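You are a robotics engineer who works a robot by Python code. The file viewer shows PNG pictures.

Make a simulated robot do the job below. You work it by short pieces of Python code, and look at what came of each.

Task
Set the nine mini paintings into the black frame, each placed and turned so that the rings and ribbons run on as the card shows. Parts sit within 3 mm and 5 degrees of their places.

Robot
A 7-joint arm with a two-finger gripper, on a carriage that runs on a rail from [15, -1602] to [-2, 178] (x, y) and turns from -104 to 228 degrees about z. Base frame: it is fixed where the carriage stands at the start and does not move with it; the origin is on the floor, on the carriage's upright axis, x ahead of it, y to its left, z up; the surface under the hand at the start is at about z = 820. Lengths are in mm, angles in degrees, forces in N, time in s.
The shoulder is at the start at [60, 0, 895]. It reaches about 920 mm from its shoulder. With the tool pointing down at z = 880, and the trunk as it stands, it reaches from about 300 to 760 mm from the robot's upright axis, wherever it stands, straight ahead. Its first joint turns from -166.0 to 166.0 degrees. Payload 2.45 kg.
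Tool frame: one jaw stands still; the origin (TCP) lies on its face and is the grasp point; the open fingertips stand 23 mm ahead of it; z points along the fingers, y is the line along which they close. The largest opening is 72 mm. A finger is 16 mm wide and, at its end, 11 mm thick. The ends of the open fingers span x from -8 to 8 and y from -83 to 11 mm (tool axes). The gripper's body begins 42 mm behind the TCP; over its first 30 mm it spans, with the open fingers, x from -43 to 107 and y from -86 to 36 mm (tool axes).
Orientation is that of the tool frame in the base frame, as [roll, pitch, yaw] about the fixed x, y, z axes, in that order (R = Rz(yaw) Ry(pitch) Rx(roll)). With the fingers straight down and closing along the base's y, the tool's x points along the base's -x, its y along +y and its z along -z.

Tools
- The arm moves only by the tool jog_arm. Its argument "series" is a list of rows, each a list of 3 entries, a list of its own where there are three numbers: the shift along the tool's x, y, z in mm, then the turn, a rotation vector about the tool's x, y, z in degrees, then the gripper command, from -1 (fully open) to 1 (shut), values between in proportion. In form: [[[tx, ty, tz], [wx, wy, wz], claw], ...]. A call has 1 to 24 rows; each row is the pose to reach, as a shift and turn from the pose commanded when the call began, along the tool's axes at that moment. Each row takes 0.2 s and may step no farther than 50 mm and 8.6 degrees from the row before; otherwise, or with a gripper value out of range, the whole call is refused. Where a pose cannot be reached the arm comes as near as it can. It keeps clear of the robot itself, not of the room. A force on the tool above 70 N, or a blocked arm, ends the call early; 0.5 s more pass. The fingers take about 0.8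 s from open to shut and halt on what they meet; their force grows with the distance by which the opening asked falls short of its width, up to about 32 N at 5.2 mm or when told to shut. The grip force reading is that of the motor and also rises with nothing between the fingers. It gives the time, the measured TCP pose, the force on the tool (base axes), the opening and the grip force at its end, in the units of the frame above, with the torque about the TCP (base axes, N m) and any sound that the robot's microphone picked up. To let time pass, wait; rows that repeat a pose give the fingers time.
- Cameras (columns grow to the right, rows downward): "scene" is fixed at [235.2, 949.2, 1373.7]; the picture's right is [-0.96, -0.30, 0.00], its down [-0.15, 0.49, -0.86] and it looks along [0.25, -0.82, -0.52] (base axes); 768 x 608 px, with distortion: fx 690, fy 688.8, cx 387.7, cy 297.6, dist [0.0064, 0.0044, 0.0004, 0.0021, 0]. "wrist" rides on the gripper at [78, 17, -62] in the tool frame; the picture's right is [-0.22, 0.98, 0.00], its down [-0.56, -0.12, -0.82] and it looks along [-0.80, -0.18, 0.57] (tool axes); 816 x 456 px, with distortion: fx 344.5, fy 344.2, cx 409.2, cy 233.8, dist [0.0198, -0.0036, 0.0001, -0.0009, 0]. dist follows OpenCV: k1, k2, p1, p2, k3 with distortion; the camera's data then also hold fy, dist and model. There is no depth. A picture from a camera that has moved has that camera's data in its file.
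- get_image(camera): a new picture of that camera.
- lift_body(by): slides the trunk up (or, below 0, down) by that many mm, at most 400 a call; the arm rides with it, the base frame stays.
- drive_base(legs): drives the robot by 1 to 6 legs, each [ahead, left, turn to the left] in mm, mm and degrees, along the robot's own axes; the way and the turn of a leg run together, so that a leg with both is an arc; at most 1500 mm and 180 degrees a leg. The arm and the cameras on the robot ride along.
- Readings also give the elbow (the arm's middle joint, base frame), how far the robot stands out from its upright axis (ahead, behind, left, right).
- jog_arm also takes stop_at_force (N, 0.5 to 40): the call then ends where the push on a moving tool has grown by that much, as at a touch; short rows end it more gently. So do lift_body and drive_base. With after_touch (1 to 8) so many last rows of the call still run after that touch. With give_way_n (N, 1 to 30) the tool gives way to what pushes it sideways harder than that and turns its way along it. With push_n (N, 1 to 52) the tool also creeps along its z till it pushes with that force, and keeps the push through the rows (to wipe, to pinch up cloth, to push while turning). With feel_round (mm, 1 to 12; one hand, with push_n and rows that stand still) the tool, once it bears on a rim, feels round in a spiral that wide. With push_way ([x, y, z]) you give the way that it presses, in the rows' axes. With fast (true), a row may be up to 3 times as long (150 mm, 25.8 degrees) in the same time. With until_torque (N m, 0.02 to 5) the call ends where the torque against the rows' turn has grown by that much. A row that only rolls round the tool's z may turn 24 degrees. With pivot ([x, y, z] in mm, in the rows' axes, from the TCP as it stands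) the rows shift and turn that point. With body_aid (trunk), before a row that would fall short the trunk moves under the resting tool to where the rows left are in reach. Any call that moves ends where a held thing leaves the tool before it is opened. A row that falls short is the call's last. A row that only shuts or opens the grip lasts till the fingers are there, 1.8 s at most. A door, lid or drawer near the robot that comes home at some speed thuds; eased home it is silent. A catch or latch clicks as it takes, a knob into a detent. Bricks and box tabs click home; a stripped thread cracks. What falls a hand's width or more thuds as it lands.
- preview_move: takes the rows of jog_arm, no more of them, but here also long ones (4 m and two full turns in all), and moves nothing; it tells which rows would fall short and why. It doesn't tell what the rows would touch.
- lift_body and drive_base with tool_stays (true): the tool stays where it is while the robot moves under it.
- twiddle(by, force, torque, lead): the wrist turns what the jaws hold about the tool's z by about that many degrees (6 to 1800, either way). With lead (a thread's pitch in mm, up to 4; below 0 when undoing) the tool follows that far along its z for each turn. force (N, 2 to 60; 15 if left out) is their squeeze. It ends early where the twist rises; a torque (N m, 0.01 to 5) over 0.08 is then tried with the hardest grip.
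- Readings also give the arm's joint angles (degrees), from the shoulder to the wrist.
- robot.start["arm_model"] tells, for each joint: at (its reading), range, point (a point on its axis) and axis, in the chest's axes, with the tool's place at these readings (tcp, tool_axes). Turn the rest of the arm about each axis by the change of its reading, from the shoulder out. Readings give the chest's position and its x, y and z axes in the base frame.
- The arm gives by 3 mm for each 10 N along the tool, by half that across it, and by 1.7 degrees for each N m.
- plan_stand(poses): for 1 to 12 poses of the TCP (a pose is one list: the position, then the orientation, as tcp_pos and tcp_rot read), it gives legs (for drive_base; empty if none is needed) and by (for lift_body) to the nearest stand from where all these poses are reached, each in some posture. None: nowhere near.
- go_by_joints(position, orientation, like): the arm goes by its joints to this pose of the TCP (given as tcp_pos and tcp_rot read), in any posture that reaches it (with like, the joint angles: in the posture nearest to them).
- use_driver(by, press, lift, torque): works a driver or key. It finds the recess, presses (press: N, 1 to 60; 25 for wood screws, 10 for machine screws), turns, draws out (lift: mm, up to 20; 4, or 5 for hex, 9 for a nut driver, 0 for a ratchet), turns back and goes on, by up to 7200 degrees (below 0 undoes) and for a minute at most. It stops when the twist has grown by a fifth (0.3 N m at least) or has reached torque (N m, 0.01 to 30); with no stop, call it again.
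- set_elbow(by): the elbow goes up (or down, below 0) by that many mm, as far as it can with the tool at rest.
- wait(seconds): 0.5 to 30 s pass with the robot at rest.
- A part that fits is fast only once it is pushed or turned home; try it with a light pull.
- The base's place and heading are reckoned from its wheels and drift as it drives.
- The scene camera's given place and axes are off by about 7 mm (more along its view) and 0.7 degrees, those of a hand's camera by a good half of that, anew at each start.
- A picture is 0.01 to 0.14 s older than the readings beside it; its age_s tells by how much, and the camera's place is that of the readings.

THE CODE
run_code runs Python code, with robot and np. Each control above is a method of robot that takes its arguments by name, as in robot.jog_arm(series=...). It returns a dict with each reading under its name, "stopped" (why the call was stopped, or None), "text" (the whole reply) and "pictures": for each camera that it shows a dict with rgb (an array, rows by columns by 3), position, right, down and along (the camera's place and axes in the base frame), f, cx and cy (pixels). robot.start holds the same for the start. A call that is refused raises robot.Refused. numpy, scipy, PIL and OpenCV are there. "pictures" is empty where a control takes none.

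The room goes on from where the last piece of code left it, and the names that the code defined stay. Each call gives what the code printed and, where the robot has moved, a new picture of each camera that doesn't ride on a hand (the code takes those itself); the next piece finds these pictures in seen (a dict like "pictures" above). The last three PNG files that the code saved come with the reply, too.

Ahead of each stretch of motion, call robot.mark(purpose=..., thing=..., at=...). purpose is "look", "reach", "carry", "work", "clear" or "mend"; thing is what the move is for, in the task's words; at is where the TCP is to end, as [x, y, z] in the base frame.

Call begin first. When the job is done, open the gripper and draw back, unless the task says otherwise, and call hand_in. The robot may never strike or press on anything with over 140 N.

Request:
begin()

```text
The code runs in /workdir/runs/start0.
time_s: 0.0
tcp_pos: [365.4, 85.6, 1088.1]
tcp_rot: [180.0, 0.1, -180.0]
force: [-0.3, 0.7, -0.2]
torque: [0.01, -0.01, 0.0]
opening: 72.0
grasp_force: 0.1
joint angles: [34.1, -9.2, 42.7, 109.0, -21.4, 93.0, -21.0]
elbow: [42.6, 41.4, 1300.1]
trunk travel left (down, up): [-378.0, 212.0]
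robot x, y, heading: [-1.2, -1.9, -0.2]
stands out: [423.0, 228.0, 389.0, 1813.0]
chest position: [0.7, -0.2, 895.8]
chest axes: [[1.0, 0.0, 0.0], [0.0, 1.0, 0.0], [0.0, 0.0, 1.0]]
at 0 s; pictures: scene
```

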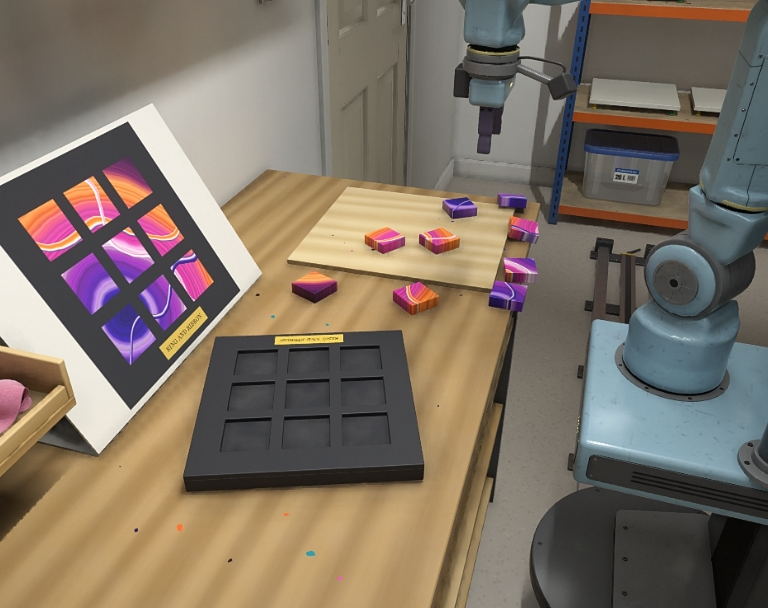

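```python
from PIL import Image
import cv2, os
print(robot.start.keys())
print({k:v for k,v in robot.start.items() if k not in('pictures','text')})
s=robot.get_image(camera='scene'); w=robot.get_image(camera='wrist')
print(s.keys()); print(w['text'])
S0=s['pictures']['scene']; W0=w['pictures']['wrist']
print({k:v for k,v in W0.items() if k!='rgb'})
print({k:v for k,v in S0.items() if k!='rgb'})
Image.fromarray(S0['rgb']).resize((1536,1216),Image.LANCZOS).save('s0.png')
Image.fromarray(W0['rgb']).resize((1632,912),Image.LANCZOS).save('w0.png')
```

```text
dict_keys(['stopped', 'text', 'time_s', 'tcp_pos', 'tcp_rot', 'force', 'torque', 'opening', 'grasp_force', 'joint angles', 'elbow', 'trunk travel left (down, up)', 'robot x, y, heading', 'stands out', 'chest position', 'chest axes', 'pictures', 'arm_model'])
{'stopped': None, 'time_s': 0.0, 'tcp_pos': [365.4, 85.6, 1088.1], 'tcp_rot': [180.0, 0.1, -180.0], 'force': [-0.3, 0.7, -0.2], 'torque': [0.01, -0.01, 0.0], 'opening': 72.0, 'grasp_force': 0.1, 'joint angles': [34.1, -9.2, 42.7, 109.0, -21.4, 93.0, -21.0], 'elbow': [42.6, 41.4, 1300.1], 'trunk travel left (down, up)': [-378.0, 212.0], 'robot x, y, heading': [-1.2, -1.9, -0.2], 'stands out': [423.0, 228.0, 389.0, 1813.0], 'chest position': [0.7, -0.2, 895.8], 'chest axes': [[1.0, 0.0, 0.0], [0.0, 1.0, 0.0], [0.0, 0.0, 1.0]], 'arm_model': {'at': [34.13, -9.19, 42.66, 109.04, -21.43, 93.0, -20.97], 'range': [[-164.0, 164.0], [-84.0, 118.0], [-147.0, 147.0], [2.0, 147.0], [-164.0, 164.0], [-164.0, 164.0], [-172.0, 172.0]], 'point': [[60.0, 0.0, -168.4], [60.0, 0.0, 0.0], [43.9, 10.9, 120.2], [43.9, 42.2, 405.2], [152.1, 59.4, 420.5], [366.0, 85.0, 374.0], [366.0, 85.0, 304.0]], 'axis': [[0.0, 0.0, -1.0], [0.5611, 0.8278, 0.0], [-0.1322, 0.0896, 0.9872], [-0.141, 0.9841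, -0.1082], [0.9706, 0.1159, -0.211], [0.31, 0.8085, -0.5001], [0.0, 0.0001, -1.0]], 'slides': [False, False, False, False, False, False, False], 'tcp': [366.0, 85.0, 192.4], 'tool_axes': [[-1.0, 0.0002, 0.0], [0.0002, 1.0, 0.0001], [0.0, 0.0001, -1.0]]}}
dict_keys(['stopped', 'text', 'taken', 'pictures'])
taken
{'position': array([ 288.1,  100.9, 1149.9]), 'right': array([ 2.175e-01,  9.761e-01, -7.000e-04]), 'down': array([ 0.5602, -0.1242,  0.8191]), 'along': array([ 0.7993, -0.1786, -0.5738]), 'f': 344.5, 'cx': 409.2, 'cy': 233.8, 'fy': 344.2, 'dist': array([ 0.0198, -0.0036,  0.0001, -0.0009,  0.    ]), 'model': 'radial', 'age_s': 0.037}
{'position': array([ 235.2,  949.2, 1373.7]), 'right': array([-0.9553, -0.2956,  0.    ]), 'down': array([-0.1525,  0.4929, -0.8566]), 'along': array([ 0.2532, -0.8183, -0.5159]), 'f': 690.0, 'cx': 387.7, 'cy': 297.6, 'fy': 688.8, 'dist': array([0.0064, 0.0044, 0.0004, 0.0021, 0.    ]), 'model': 'radial', 'age_s': 0.091}
at 0 s; pictures: s0.png, w0.png
```

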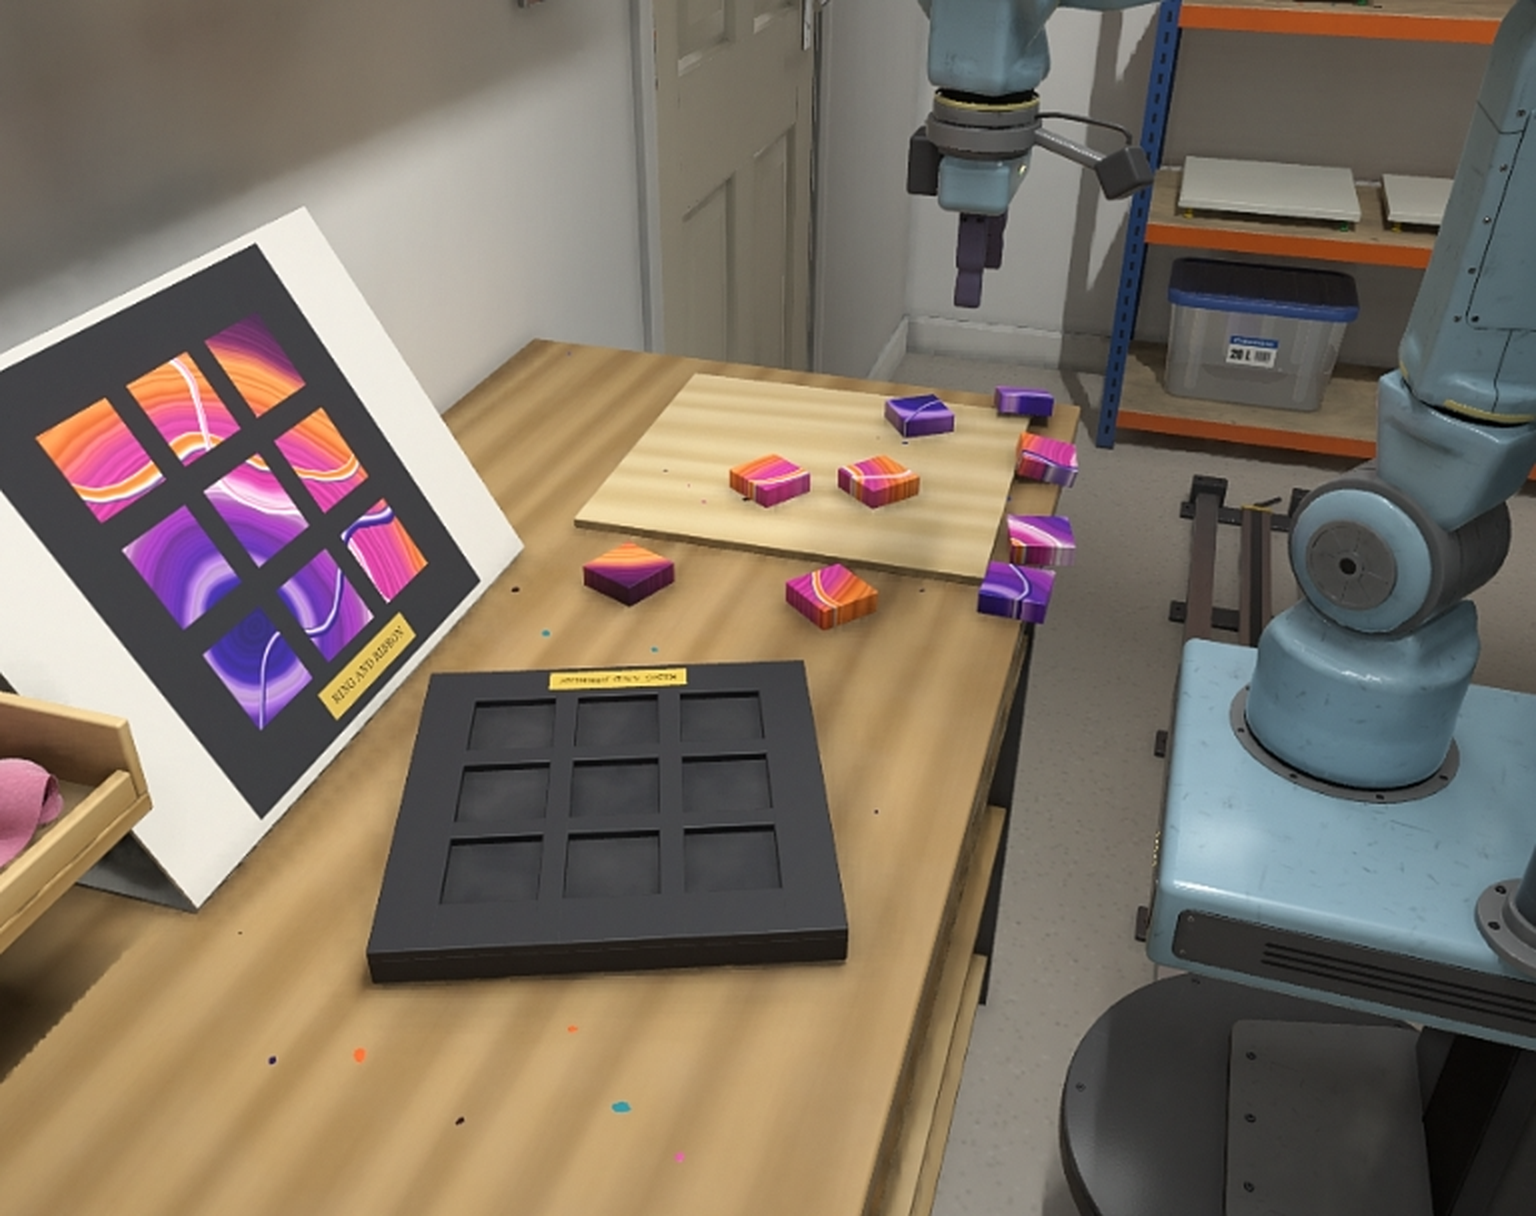

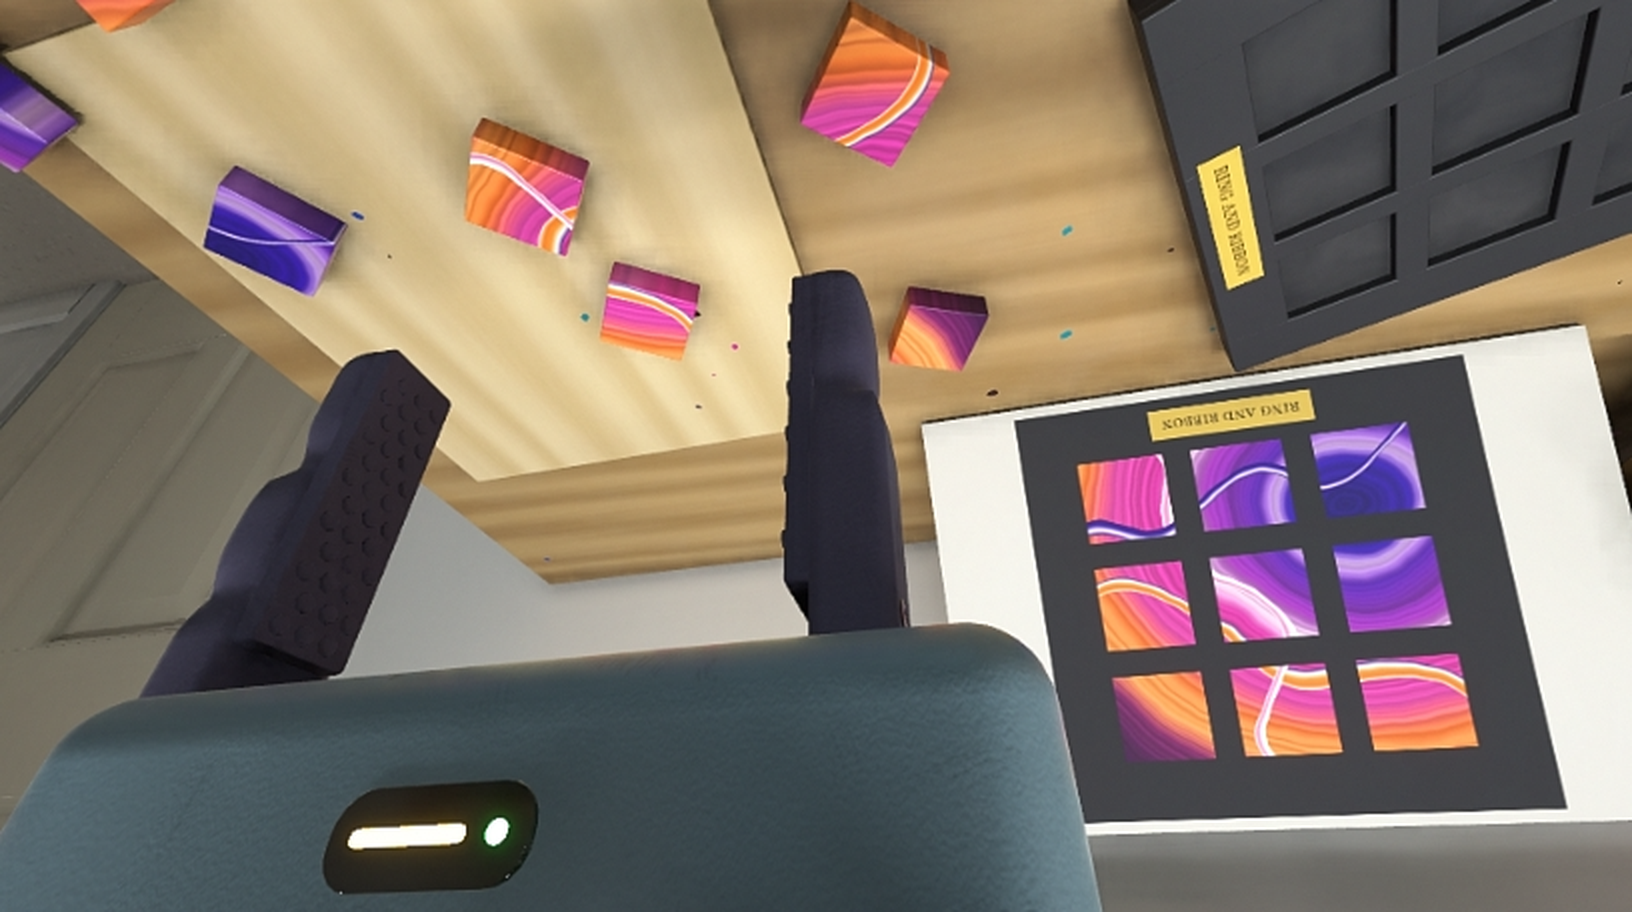

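```python
from scipy.spatial.transform import Rotation as Rot
from scipy.optimize import least_squares
def camR(c):
    R=np.array([c['right'],c['down'],c['along']],float)
    u,_,vt=np.linalg.svd(R); return u@vt
def Kof(c): return np.array([[c['f'],0,c['cx']],[0,c['fy'],c['cy']],[0,0,1.]])
def proj(c,P):
    P=np.asarray(P,float); sh=P.shape[:-1]
    X=(P.reshape(-1,3)-c['position'])@camR(c).T
    x=X[:,0]/X[:,2]; y=X[:,1]/X[:,2]; r2=x*x+y*y
    k1,k2,p1,p2,k3=c['dist']
    d=1+k1*r2+k2*r2**2+k3*r2**3
    xd=x*d+2*p1*x*y+p2*(r2+2*x*x); yd=y*d+p1*(r2+2*y*y)+2*p2*x*y
    o=np.stack([c['f']*xd+c['cx'],c['fy']*yd+c['cy']],-1)
    o[(X[:,2]<=0)|(r2>4)]=-1e4
    return o.reshape(sh+(2,))
def ray(c,uv):
    uv=np.asarray(uv,float).reshape(-1,1,2)
    n=cv2.undistortPoints(uv,Kof(c),np.array(c['dist'],float)).reshape(-1,2)
    d=np.c_[n,np.ones(len(n))]@camR(c)
    return d/np.linalg.norm(d,axis=1)[:,None]
def onz(c,uv,z):
    d=ray(c,uv); t=(z-c['position'][2])/d[:,2]
    return c['position']+d*t[:,None]
def tri(obs):
    A=np.zeros((3,3));b=np.zeros(3)
    for c,uv in obs:
        d=ray(c,uv)[0];M=np.eye(3)-np.outer(d,d);A+=M;b+=M@c['position']
    p=np.linalg.solve(A,b)
    return p,[np.round(proj(c,p)-uv,1) for c,uv in obs]
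def avgimg(cam,n=6):
    acc=[]
    for i in range(n):
        p=robot.get_image(camera=cam)['pictures'][cam]; acc.append(p['rgb'].astype(np.float32))
    p=dict(p); p['rgb']=np.clip(np.mean(acc,0)+.5,0,255).astype(np.uint8); return p
def crop(c,x0,y0,x1,y1,s,grid=True,step=10):
    im=c['rgb'][y0:y1,x0:x1]
    im=cv2.resize(im,None,fx=s,fy=s,interpolation=cv2.INTER_CUBIC).copy()
    if grid:
        for x in range((x0+step-1)//step*step,x1,step):
            X=int((x-x0+.5)*s); cv2.line(im,(X,0),(X,8),(255,255,255),1); cv2.putText(im,str(x),(X-12,20),0,.35,(0,255,0),1)
        for y in range((y0+step-1)//step*step,y1,step):
            Y=int((y-y0+.5)*s); cv2.line(im,(0,Y),(8,Y),(255,255,255),1); cv2.putText(im,str(y),(10,Y+4),0,.35,(0,255,0),1)
    return im
def save(im,n): Image.fromarray(im).save(n)
S0=avgimg('scene',8); W0=avgimg('wrist',8)
print(robot.get_image(camera='scene')['taken'])
save(crop(S0,430,180,560,325,9),'a.png')
save(crop(S0,280,215,470,325,8),'b.png')
save(crop(W0,500,170,790,420,5,step=20)[::-1,::-1].copy(),'c.png')
```

```text
at 0 s; pictures: a.png, b.png, c.png
```

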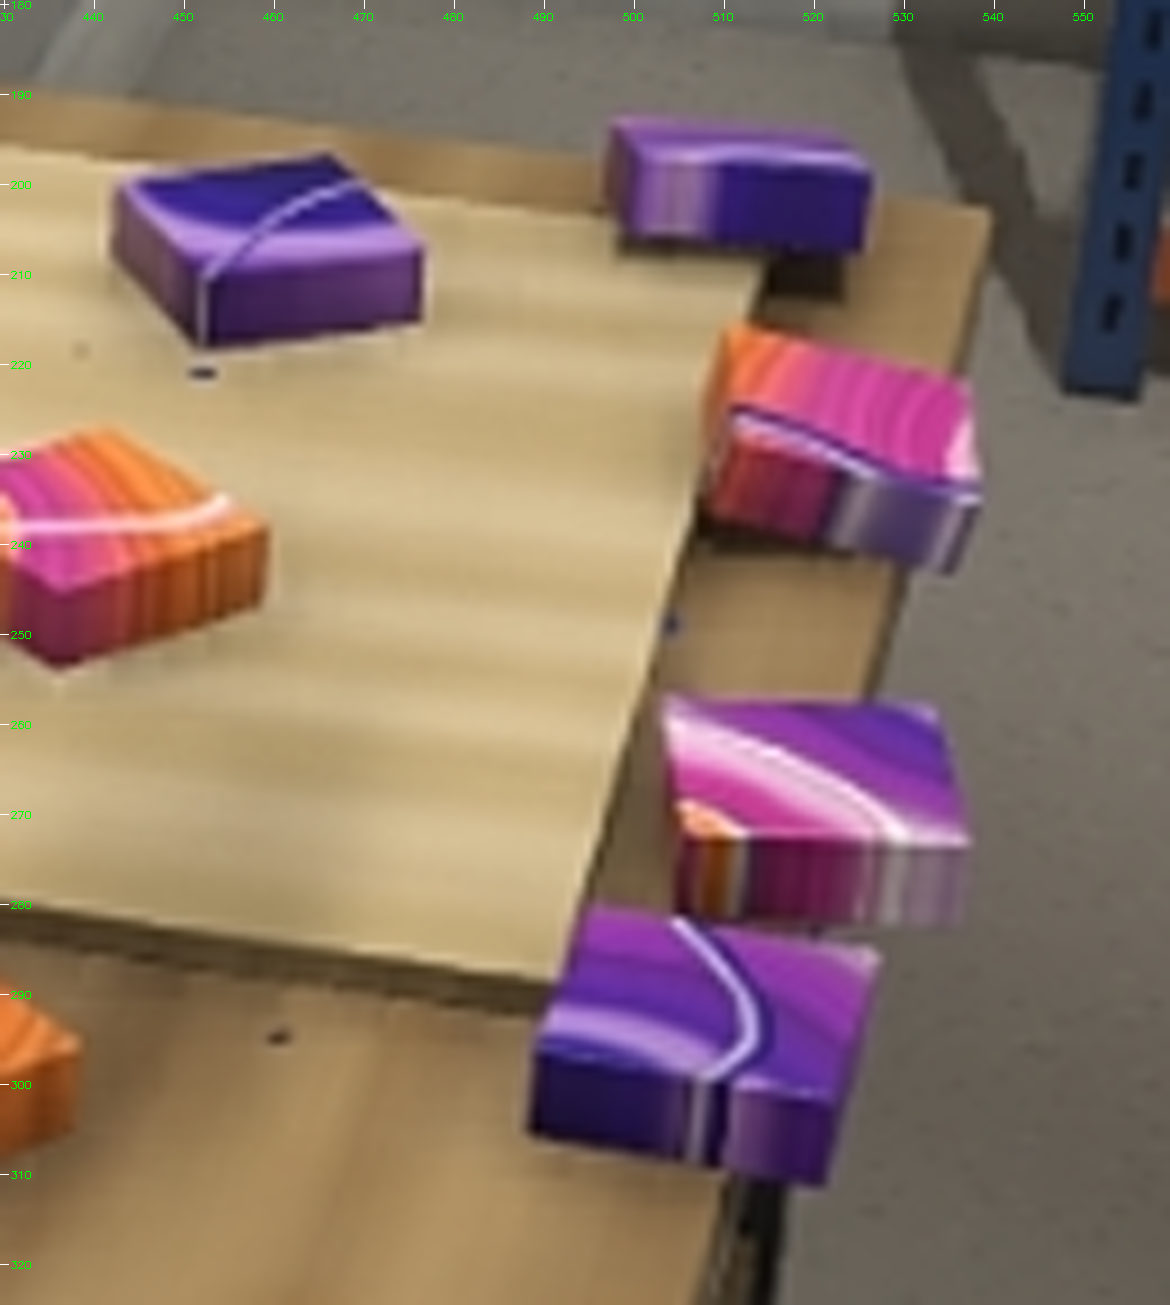

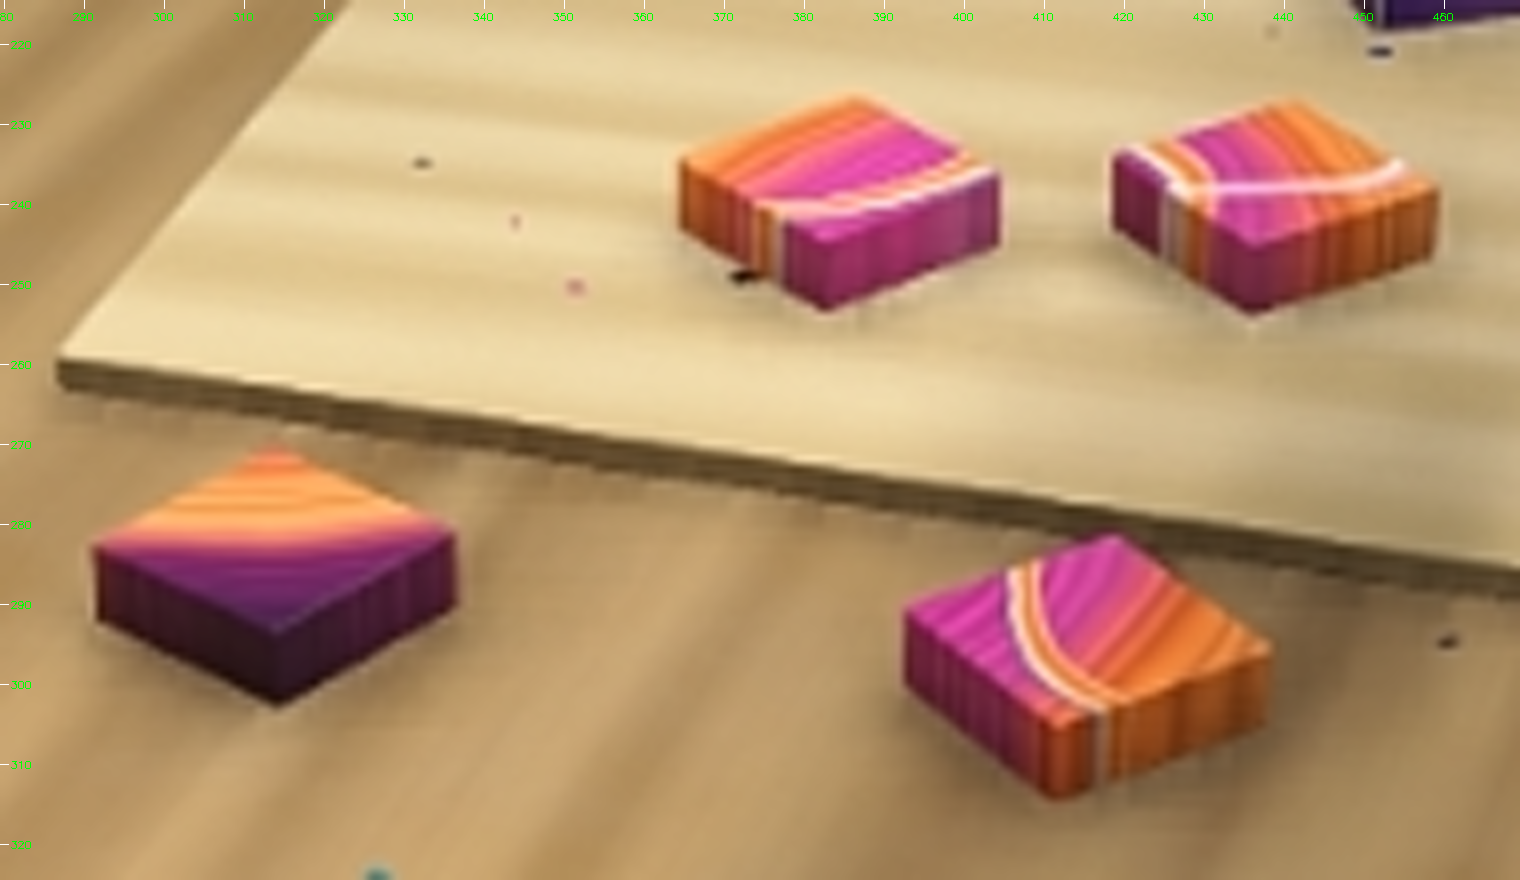

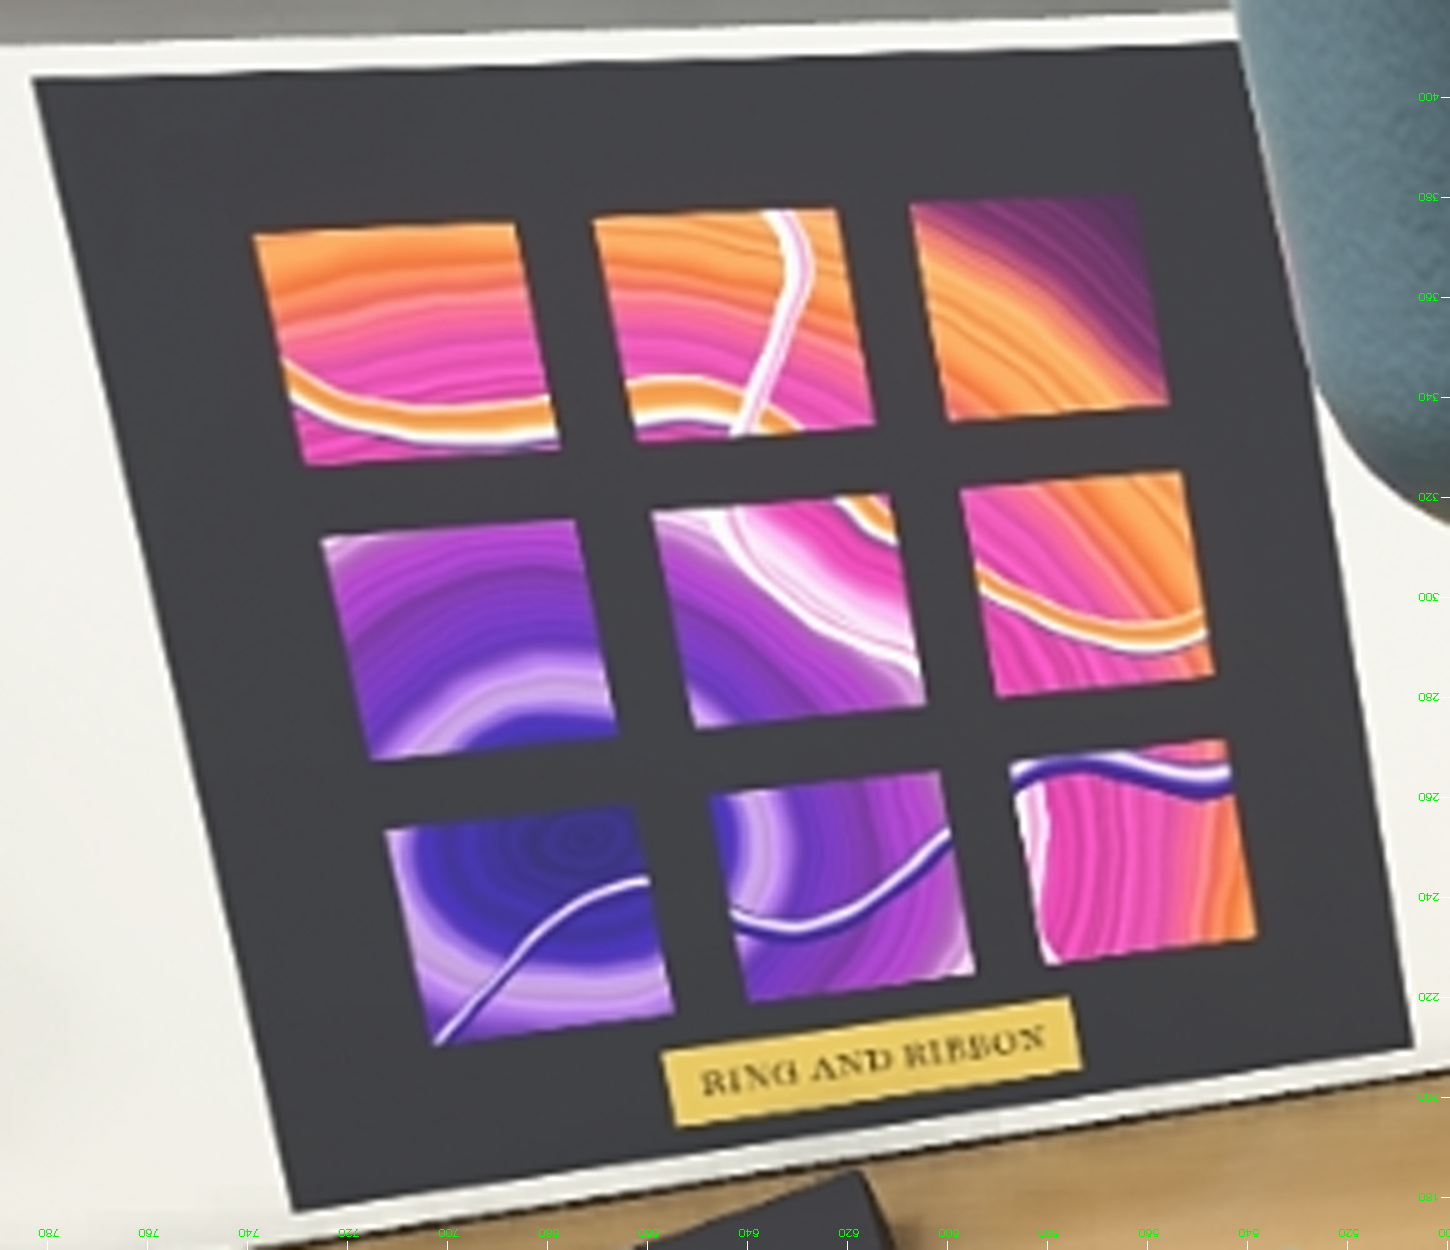

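```python
save(crop(W0,0,0,380,200,4,step=20),'a.png')
save(crop(W0,380,0,816,220,4,step=20),'b.png')
save(crop(S0,170,315,440,505,6),'c.png')
```

```text
at 0 s; pictures: a.png, b.png, c.png
```

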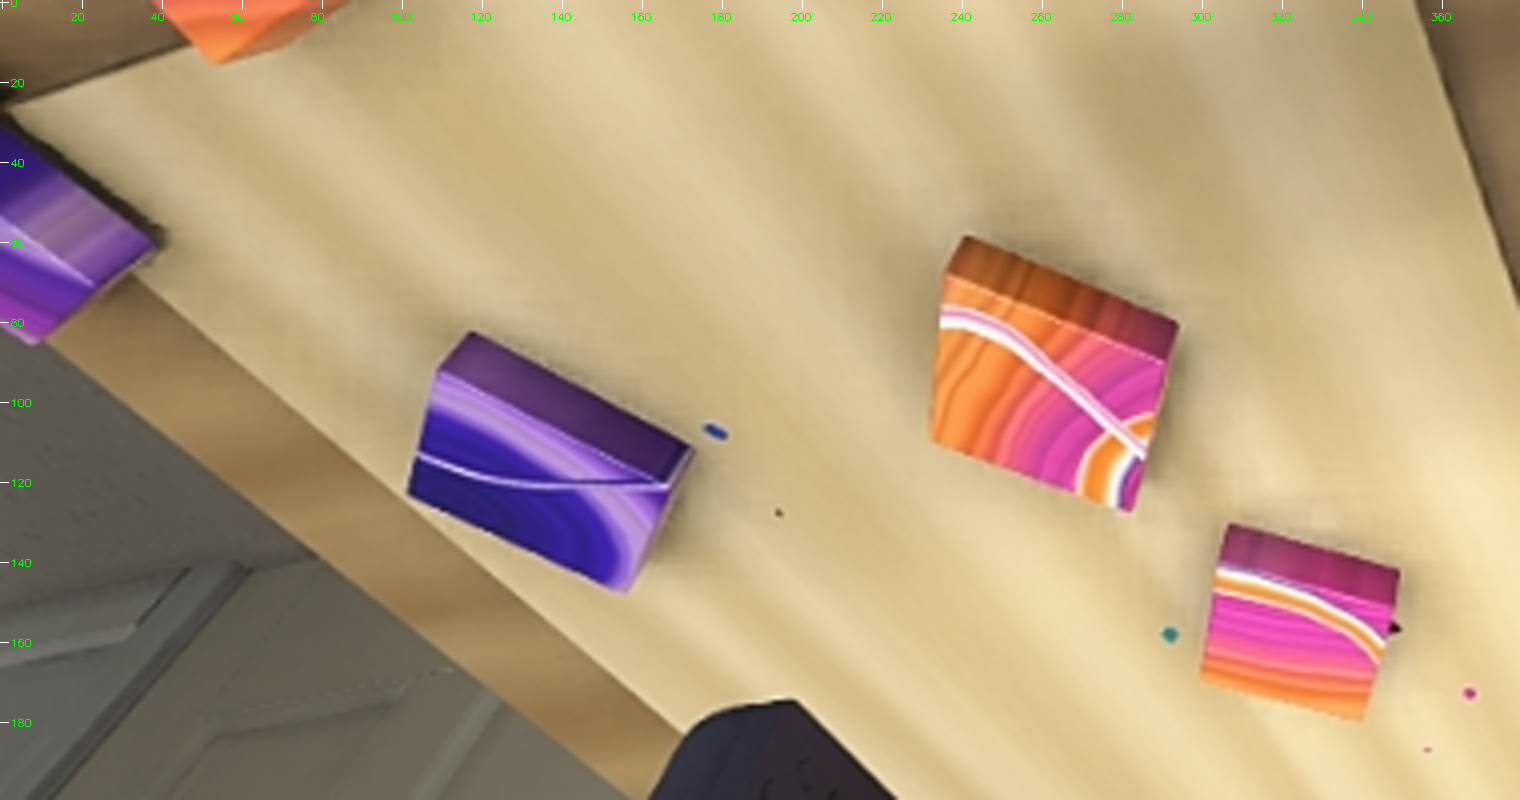

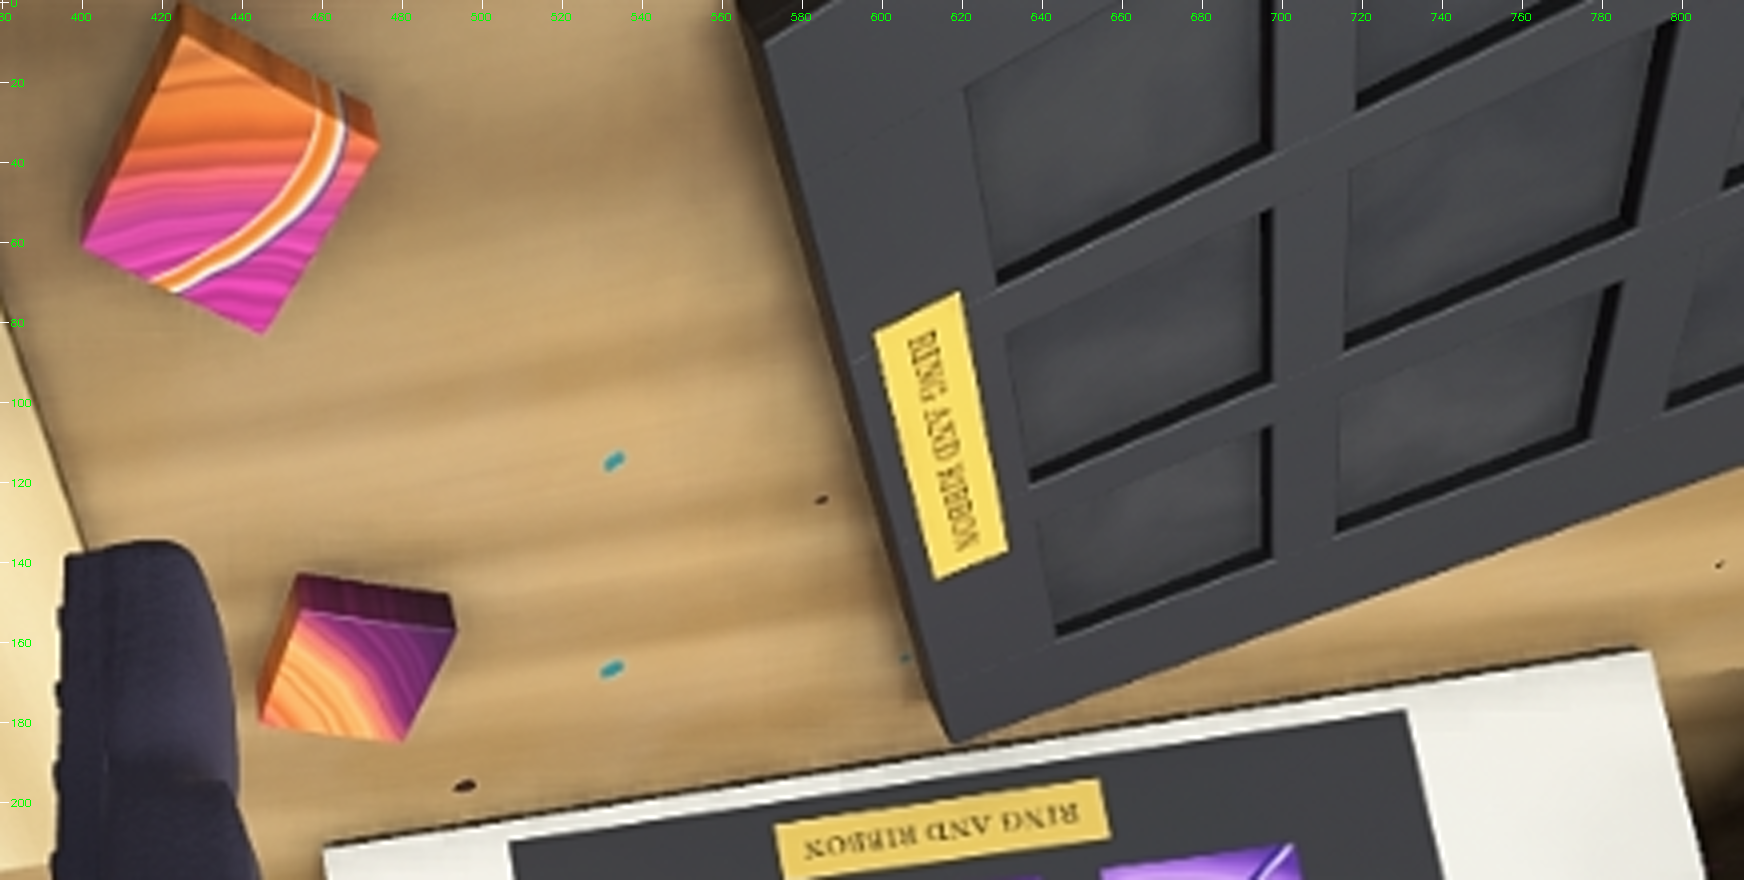

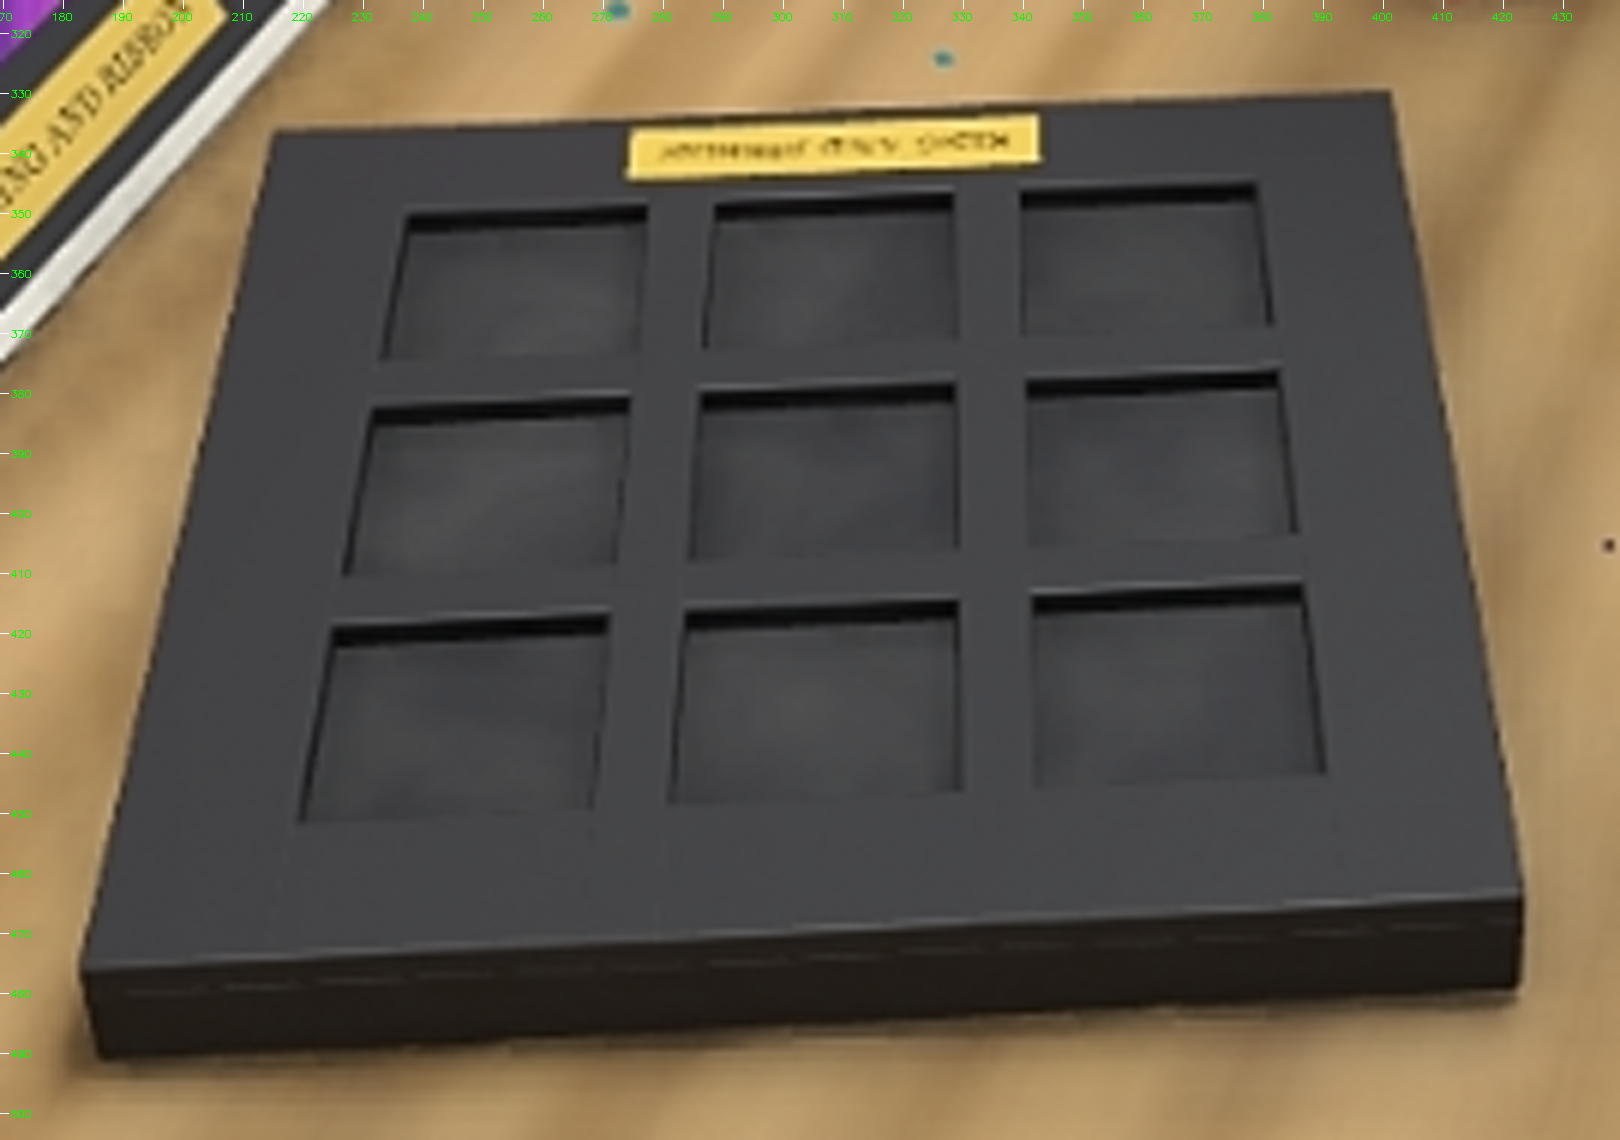

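```python
def cp(x0,y0,s): return lambda X,Y:np.array([x0+X/s-.5,y0+Y/s-.5])
sa,sb,sc=cp(430,180,9),cp(280,215,8),cp(170,315,6); wa,wb=cp(0,0,4),cp(380,0,4)
C={'teal1':(sc(943,59),wb(614,461)),'teal2':(sc(618,9),wb(612,669)),'pink':(sb(575,287),wa(1469,693)),'pink2':(sb(515,221),wa(1427,749)),'blue':(sa(202,373),wa(715,431)),
'l0':(sc(630,129),wb(936,580)),'l1':(sc(1038,114),wb(874,333)),'l2':(sc(1041,161),wb(959,291)),'l3':(sc(626,180),wb(1008,549)),'f0':(sc(274,131),wb(955,742)),'f1':(sc(1391,91),wb(765,45))}
for n,f,A,g,B in [('TR',sb,[(275,443),(456,533),(277,628),(94,546)],wb,[(259,722),(300,610),(457,630),(403,741)]),
('TL',sb,[(856,94),(1000,170),(826,238),(679,160)],wa,[(1200,680),(1217,566),(1394,606),(1361,720)]),
('TM',sb,[(1297,98),(1439,187),(1254,243),(1113,152)],wa,[(931,440),(946,274),(1166,361),(1131,512)]),
('MR',sb,[(1117,533),(1272,648),(1057,724),(904,608)],wb,[(81,246),(183,33),(379,146),(264,335)]),
('BL',sa,[(330,153),(424,245),(203,273),(113,180)],wa,[(408,494),(438,369),(668,487),(624,592)])]:
    for i in range(4): C[n+str(i)]=(f(*A[i]),g(*B[i]))
PP={}
for k,(a,b) in C.items():
    p,e=tri([(S0,a),(W0,b)]); PP[k]=p; print(k,p.round(1),e)
for n in['TR','TL','TM','MR','BL']:
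    print(n,[round(np.linalg.norm(PP[n+str(i)]-PP[n+str((i+1)%4)]),1) for i in range(4)])
print(np.linalg.norm(PP['f0']-PP['f1']))
```

```text
teal1 [558.4 182.7 824. ] [array([3.9, 3.7]), array([-0.2,  7.3])]
teal2 [641.6 187.7 824.1] [array([3.8, 4.4]), array([-0.2,  6.6])]
pink [594.6 -23.6 835.3] [array([3.3, 4. ]), array([0.4, 6.8])]
pink2 [616.2 -45.7 836.5] [array([3.2, 4.3]), array([0.3, 6.8])]
blue [ 455.5 -177.3  843.5] [array([3.4, 2.5]), array([3.1, 7.8])]
l0 [598.9 267.  849.6] [array([4.1, 4.4]), array([-0.6,  7.4])]
l1 [514.3 233.2 850. ] [array([4.3, 3.6]), array([-0.8,  8.6])]
l2 [507.5 249.8 849.8] [array([4.3, 3.5]), array([-1. ,  8.7])]
l3 [592.1 283.8 848.6] [array([4.1, 4.3]), array([-0.7,  7.3])]
f0 [674.5 291.  848.2] [array([4.1, 5.2]), array([-0.5,  6.9])]
f1 [442.6 198.3 849.9] [array([3.9, 2.4]), array([-0.6,  9.2])]
TR0 [622.2  73.  843.2] [array([3.7, 4.7]), array([0.1, 7.3])]
TR1 [577.5  91.5 842. ] [array([3.5, 3.9]), array([0.1, 7. ])]
TR2 [595.8 136.5 842.4] [array([3.8, 4.3]), array([-0.1,  7.3])]
TR3 [641.7 118.1 841.8] [array([3.4, 4.4]), array([-0.1,  6.5])]
TL0 [554.  -93.1 854.7] [array([3.2, 3.8]), array([0.8, 7.4])]
TL1 [513.9 -66.8 855.5] [array([3.3, 3.3]), array([1.2, 7.4])]
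TL2 [539.3 -25.7 854.6] [array([3.6, 3.8]), array([0.8, 7.8])]
TL3 [581.5 -53.3 853.2] [array([3.1, 3.9]), array([0.4, 6.9])]
TM0 [ 460.4 -114.   859.5] [array([3.5, 2.7]), array([2.5, 8.3])]
TM1 [423.  -83.4 859.3] [array([3.4, 2. ]), array([3.1, 8.2])]
TM2 [453.9 -48.4 857.4] [array([3.6, 2.6]), array([2.2, 8.4])]
TM3 [492.1 -79.4 857.2] [array([3.6, 3.2]), array([1.7, 8.2])]
MR0 [455.1  55.8 845.5] [array([3.8, 2.6]), array([1.2, 8.6])]
MR1 [417.3  86.3 844.9] [array([3.8, 2. ]), array([1.2, 9.4])]
MR2 [448.5 123.1 843.6] [array([3.9, 2.5]), array([0.5, 8.9])]
MR3 [486.6  93.2 843.7] [array([3.7, 2.9]), array([0.5, 8. ])]
BL0 [ 444.5 -245.8  864.7] [array([3.4, 2.6]), array([3.9, 8.3])]
BL1 [ 417.1 -205.5  865.4] [array([3.5, 2.1]), array([4.8, 8.5])]
BL2 [ 458.  -185.5  861.1] [array([3.4, 2.7]), array([3. , 8.2])]
BL3 [ 485.9 -225.9  860.2] [array([3.4, 3.3]), array([2.5, 8.2])]
TR [np.float64(48.5), np.float64(48.6), np.float64(49.5), np.float64(49.2)]
TL [np.float64(47.9), np.float64(48.3), np.float64(50.5), np.float64(48.4)]
TM [np.float64(48.3), np.float64(46.8), np.float64(49.2), np.float64(47.0)]
MR [np.float64(48.5), np.float64(48.3), np.float64(48.5), np.float64(48.9)]
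BL [np.float64(48.8), np.float64(45.7), np.float64(49.1), np.float64(46.1)]
249.7162391348636
at 0 s; pictures: none, as the robot has not moved
```

```python
NAMES=['TL','TM','TR','ML','MM','MR','BL','BM','BR']
CELL={n:(i%3-1,1-i//3) for i,n in enumerate(NAMES)}
def corr(c,d):
    R=camR(c); R2=Rot.from_rotvec(np.radians(d[3:])).as_matrix().T@R
    o=dict(c); o['position']=c['position']+d[:3]@R; o['right'],o['down'],o['along']=R2; return o
def Rz(a): return Rot.from_euler('z',a,degrees=True).as_matrix()
# parameters
P={'scene':np.zeros(6),'wrist':np.zeros(6),'frame':np.array([512.,361,846,21.8]),'fd':np.array([250.,54,68,6]),'td':np.array([50.,18]),'zs':np.array([820.,828])}
SG=np.array([[-1,-1],[1,-1],[1,1],[-1,1]])
def tileR(t): return Rot.from_rotvec(np.radians([t[4],t[5],0])).as_matrix()@Rz(t[3])
def tilepts(P,n):
    t=P[n]; s,h=P['td']
    L=np.r_[np.c_[SG*s/2,np.zeros(4)],np.c_[SG*s/2,-h*np.ones(4)]]
    return t[:3]+L@tileR(t).T
def fpt(P,L): return P['frame'][:3]+np.asarray(L,float)@Rz(P['frame'][3]).T
def pocketpts(P,n):
    o,w,p,d=P['fd']; c=np.array(CELL[n])*p
    return fpt(P,np.r_[np.c_[c+SG*w/2,np.zeros(4)],np.c_[c+SG*w/2,-d*np.ones(4)]])
def framepts(P):
    o=P['fd'][0]; h=P['frame'][2]-P['zs'][0]
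    return fpt(P,np.r_[np.c_[SG*o/2,np.zeros(4)],np.c_[SG*o/2,-h*np.ones(4)]])
def pts(P,o):
    if o=='F': return framepts(P)
    if o[0]=='p': return pocketpts(P,o[1:])
    if o[0]=='t': return np.r_[P[o],P['zs'][0]][None]
    if o[0]=='b': return np.r_[P[o],P['zs'][1]][None]
    if o[0]=='x': return P[o][None]
    return tilepts(P,o)
IM={'S0':(S0,'scene'),'W0':(W0,'wrist')}
def cam(P,k):
    c,t=IM[k]; c=corr(c,P[t])
    if 'd'+k in P: c=corr(c,P['d'+k])
    return c
OBS=[] # image, object, index, uv, sigma
for k,o in [('teal1','t1'),('teal2','t2'),('pink','b1'),('pink2','b2'),('blue','b3'),('l0','xl0'),('l1','xl1'),('l2','xl2'),('l3','xl3')]:
    P[o]=PP[k][:3 if o[0]=='x' else 2].copy(); OBS+=[('S0',o,0,C[k][0],.4),('W0',o,0,C[k][1],.4)]
# card corner order: 0 bottom-left,1 bottom-right,2 top-right,3 top-left ; my picks run clockwise
first={'TR':0,'TL':2,'TM':3,'MR':3,'BL':2}
for n,f0 in first.items():
    Q=np.zeros((4,3))
    for i in range(4):
        j=(f0-i)%4; Q[j]=PP[n+str(i)]; OBS+=[('S0',n,j,C[n+str(i)][0],.5),('W0',n,j,C[n+str(i)][1],.5)]
    u=Q[1]-Q[0]+Q[2]-Q[3]; P[n]=np.r_[Q.mean(0),np.degrees(np.arctan2(u[1],u[0])),0,0]
extra={'BM':{3:(533,1037),0:(837,1091),1:(882,950),2:(590,905),7:(527,1135),4:(826,1188)},
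'MM':{2:(680,838),3:(970,843),0:(937,706),1:(661,696),7:(960,925)},
'BR':{2:(735,430),3:(983,497),0:(970,380),1:(726,322),6:(708,515),7:(950,576)},
'ML':{0:(639,160),1:(874,172),2:(838,124),3:(611,116),4:(636,238),5:(862,256)}}
for n,d in extra.items():
    Q=np.array([onz(S0,sa(*d[j]),845)[0] for j in range(4)])
    u=Q[1]-Q[0]+Q[2]-Q[3]; P[n]=np.r_[Q.mean(0),np.degrees(np.arctan2(u[1],u[0])),0,0]
    for j,v in d.items(): OBS.append(('S0',n,j,sa(*v),.5))
OBS+=[('W0','ML',0,wa(95,286),.7),('W0','ML',4,wa(156,242),.7),('W0','ML',3,wa(35,346),.7),('W0','BR',1,wa(218,65),.7)]
OBS+=[('S0','TR',6,sb(278,708),.5),('S0','TL',4,sb(826,313),.5),('S0','TM',5,sb(1253,318),.5),('S0','MR',5,sb(1056,803),.5),('S0','BL',4,sa(203,351),.5),
('W0','TR',6,wb(450,594),.5),('W0','TR',7,wb(297,573),.5),('W0','TL',4,wa(1400,570),.5),('W0','TL',5,wa(1229,523),.5),('W0','TM',5,wa(1179,324),.5),('W0','TM',6,wa(965,235),.5),('W0','BL',4,wa(694,447),.5),('W0','BL',5,wa(472,331),.5)]
OBS+=[('S0','F',1,sc(274,131),.4),('S0','F',0,sc(1391,91),.4),('S0','F',2,sc(80,968),.4),('S0','F',3,sc(1524,892),.4),('S0','F',6,sc(100,1061),.6),('S0','F',7,sc(1519,989),.6),('W0','F',1,wb(955,743),.6),('W0','F',0,wb(765,45),.6)]
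for o,d in {'pBR':{1:(407,213),0:(648,204),2:(381,361)},'pBM':{1:(714,203),0:(954,193)},'pBL':{1:(1020,191),0:(1257,182),3:(1275,326)},'pMR':{1:(371,407),0:(631,397),2:(342,577)},'pMM':{1:(699,392),0:(957,382)},'pML':{1:(1026,380),0:(1280,369),3:(1299,535)},'pTR':{1:(331,627),0:(610,613),2:(297,824)},'pTM':{1:(685,610),0:(960,599),2:(668,804),3:(963,792)},'pTL':{1:(1031,595),0:(1304,583),3:(1327,773)}}.items():
    for j,v in d.items(): OBS.append(('S0',o,j,sc(*v),.5))
for o,d in {'pBL':{0:(963,89),1:(997,287),2:(1274,151)},'pBM':{1:(1030,485),2:(1273,382),3:(1273,206)},'pBR':{1:(1056,638),2:(1272,558),3:(1272,424)},'pMM':{1:(1343,353),2:(1637,226),3:(1679,18)},'pMR':{1:(1336,535),2:(1590,438),3:(1623,279)},'pML':{1:(1355,112)}}.items():
    for j,v in d.items(): OBS.append(('W0',o,j,wb(*v),.5))
OBS+=[('W0','pBM',6,wb(1260,371),.5),('W0','pBL',6,wb(1259,141),.5),('W0','pMM',6,wb(1621,216),.5),('S0','pTM',5,sc(688,631),.5),('S0','pMM',5,sc(703,412),.5)]
FLAT={'TR':0,'MR':0,'MM':0,'BM':0,'TL':1,'TM':1,'BL':1}
EDG=[] # image, object, i, j, uv points, sigma
PRI=[]
def resid(P,detail=False):
    cs={k:cam(P,k) for k in IM}; cache={}
    def pr(k,o):
        if (k,o) not in cache:
            if o not in cache: cache[o]=pts(P,o)
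            cache[k,o]=proj(cs[k],cache[o])
        return cache[k,o]
    r=[(pr(k,o)[j]-uv)/s for k,o,j,uv,s in OBS]
    if detail: return r
    r+=[P['scene']/[5,5,8,.5,.5,.5],P['wrist']/[3,3,4,.35,.35,.35],[(P['zs'][0]-820)/4]]
    for n,l in FLAT.items(): r.append([(P[n][2]-P['zs'][l]-P['td'][1])/.05,P[n][4]/.02,P[n][5]/.02])
    return np.concatenate(r)
def solve(P,keys,fn=None,**kw):
    fn=fn or resid
    sz=[len(P[k]) for k in keys]; ix=np.r_[0,np.cumsum(sz)]
    def un(x):
        Q=dict(P)
        for i,k in enumerate(keys): Q[k]=x[ix[i]:ix[i+1]]
        return Q
    s=least_squares(lambda x:fn(un(x)),np.concatenate([P[k] for k in keys]),loss='soft_l1',f_scale=2,x_scale='jac',max_nfev=30,**kw)
    sd=np.sqrt(np.diag(np.linalg.pinv(s.jac.T@s.jac)))
    return un(s.x),{k:sd[ix[i]:ix[i+1]] for i,k in enumerate(keys)},s
import time; t0=time.time()
P,SD,sol=solve(P,list(P)); print(time.time()-t0,sol.cost,len(sol.fun))
np.set_printoptions(suppress=True,precision=2,linewidth=160)
for k in P: print(k,P[k],SD[k])
for o,r in zip(OBS,resid(P,True)):
    if np.abs(r).max()>2: print(o[:3],r*o[4])
```

```text
6.745333194732666 46.411968240374776 340
scene [ 2.82 -4.02  9.04 -0.62  0.27 -0.45] [4.15 3.29 8.49 0.08 0.22 0.15]
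wrist [ 2.18  5.56 -3.47 -0.04 -0.07  0.02] [3.18 3.54 3.74 0.14 0.22 0.16]
frame [508.67 361.08 849.27  21.75] [4.1  3.67 3.56 0.26]
fd [245.89  51.45  65.41   5.23] [2.42 0.52 0.64 0.34]
td [48.75 17.07] [0.5  0.28]
zs [825.35 834.39] [3.69 3.71]
t1 [553.99 185.39] [4.54 3.39]
t2 [636.19 190.15] [5.04 3.54]
b1 [590.88 -21.46] [5.14 4.08]
b2 [612.99 -44.14] [5.32 4.24]
b3 [ 455.89 -185.97] [4.86 5.1 ]
xl0 [593.71 269.13 851.28] [4.66 3.53 3.59]
xl1 [510.45 236.02 851.08] [4.24 3.34 3.59]
xl2 [503.65 252.64 851.12] [4.19 3.35 3.59]
xl3 [586.99 285.83 850.53] [4.6  3.55 3.59]
TR [605.08 107.33 842.43  67.54   0.    -0.  ] [4.94 3.56 3.61 0.49 0.02 0.02]
TL [ 545.23  -59.35  851.47 -122.57   -0.      0.  ] [4.94 4.22 3.63 0.5  0.02 0.02]
TM [457.13 -85.41 851.47 141.03  -0.    -0.  ] [4.59 4.32 3.63 0.42 0.02 0.02]
MR [449.56  91.36 842.42 140.99  -0.    -0.  ] [4.19 3.41 3.61 0.41 0.02 0.02]
BL [ 452.76 -228.95  851.46 -145.23    0.     -0.  ] [4.96 5.44 3.63 0.42 0.02 0.02]
BM [319.75  41.1  842.43 -90.89   0.     0.  ] [4.01 3.67 3.61 0.74 0.02 0.02]
MM [314.61 -42.55 842.43  13.85  -0.     0.  ] [4.19 4.17 3.61 0.87 0.02 0.02]
BR [ 326.68 -182.5   847.13   10.01    0.28  -11.98] [4.56 5.59 3.95 0.86 1.12 1.05]
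ML [ 367.06 -302.87  848.34 -164.82   13.      1.01] [4.97 6.64 3.99 0.61 0.83 0.85]
('W0', 'TL', 1) [ 0.26 -1.07]
at 0 s; pictures: none, as the robot has not moved
```

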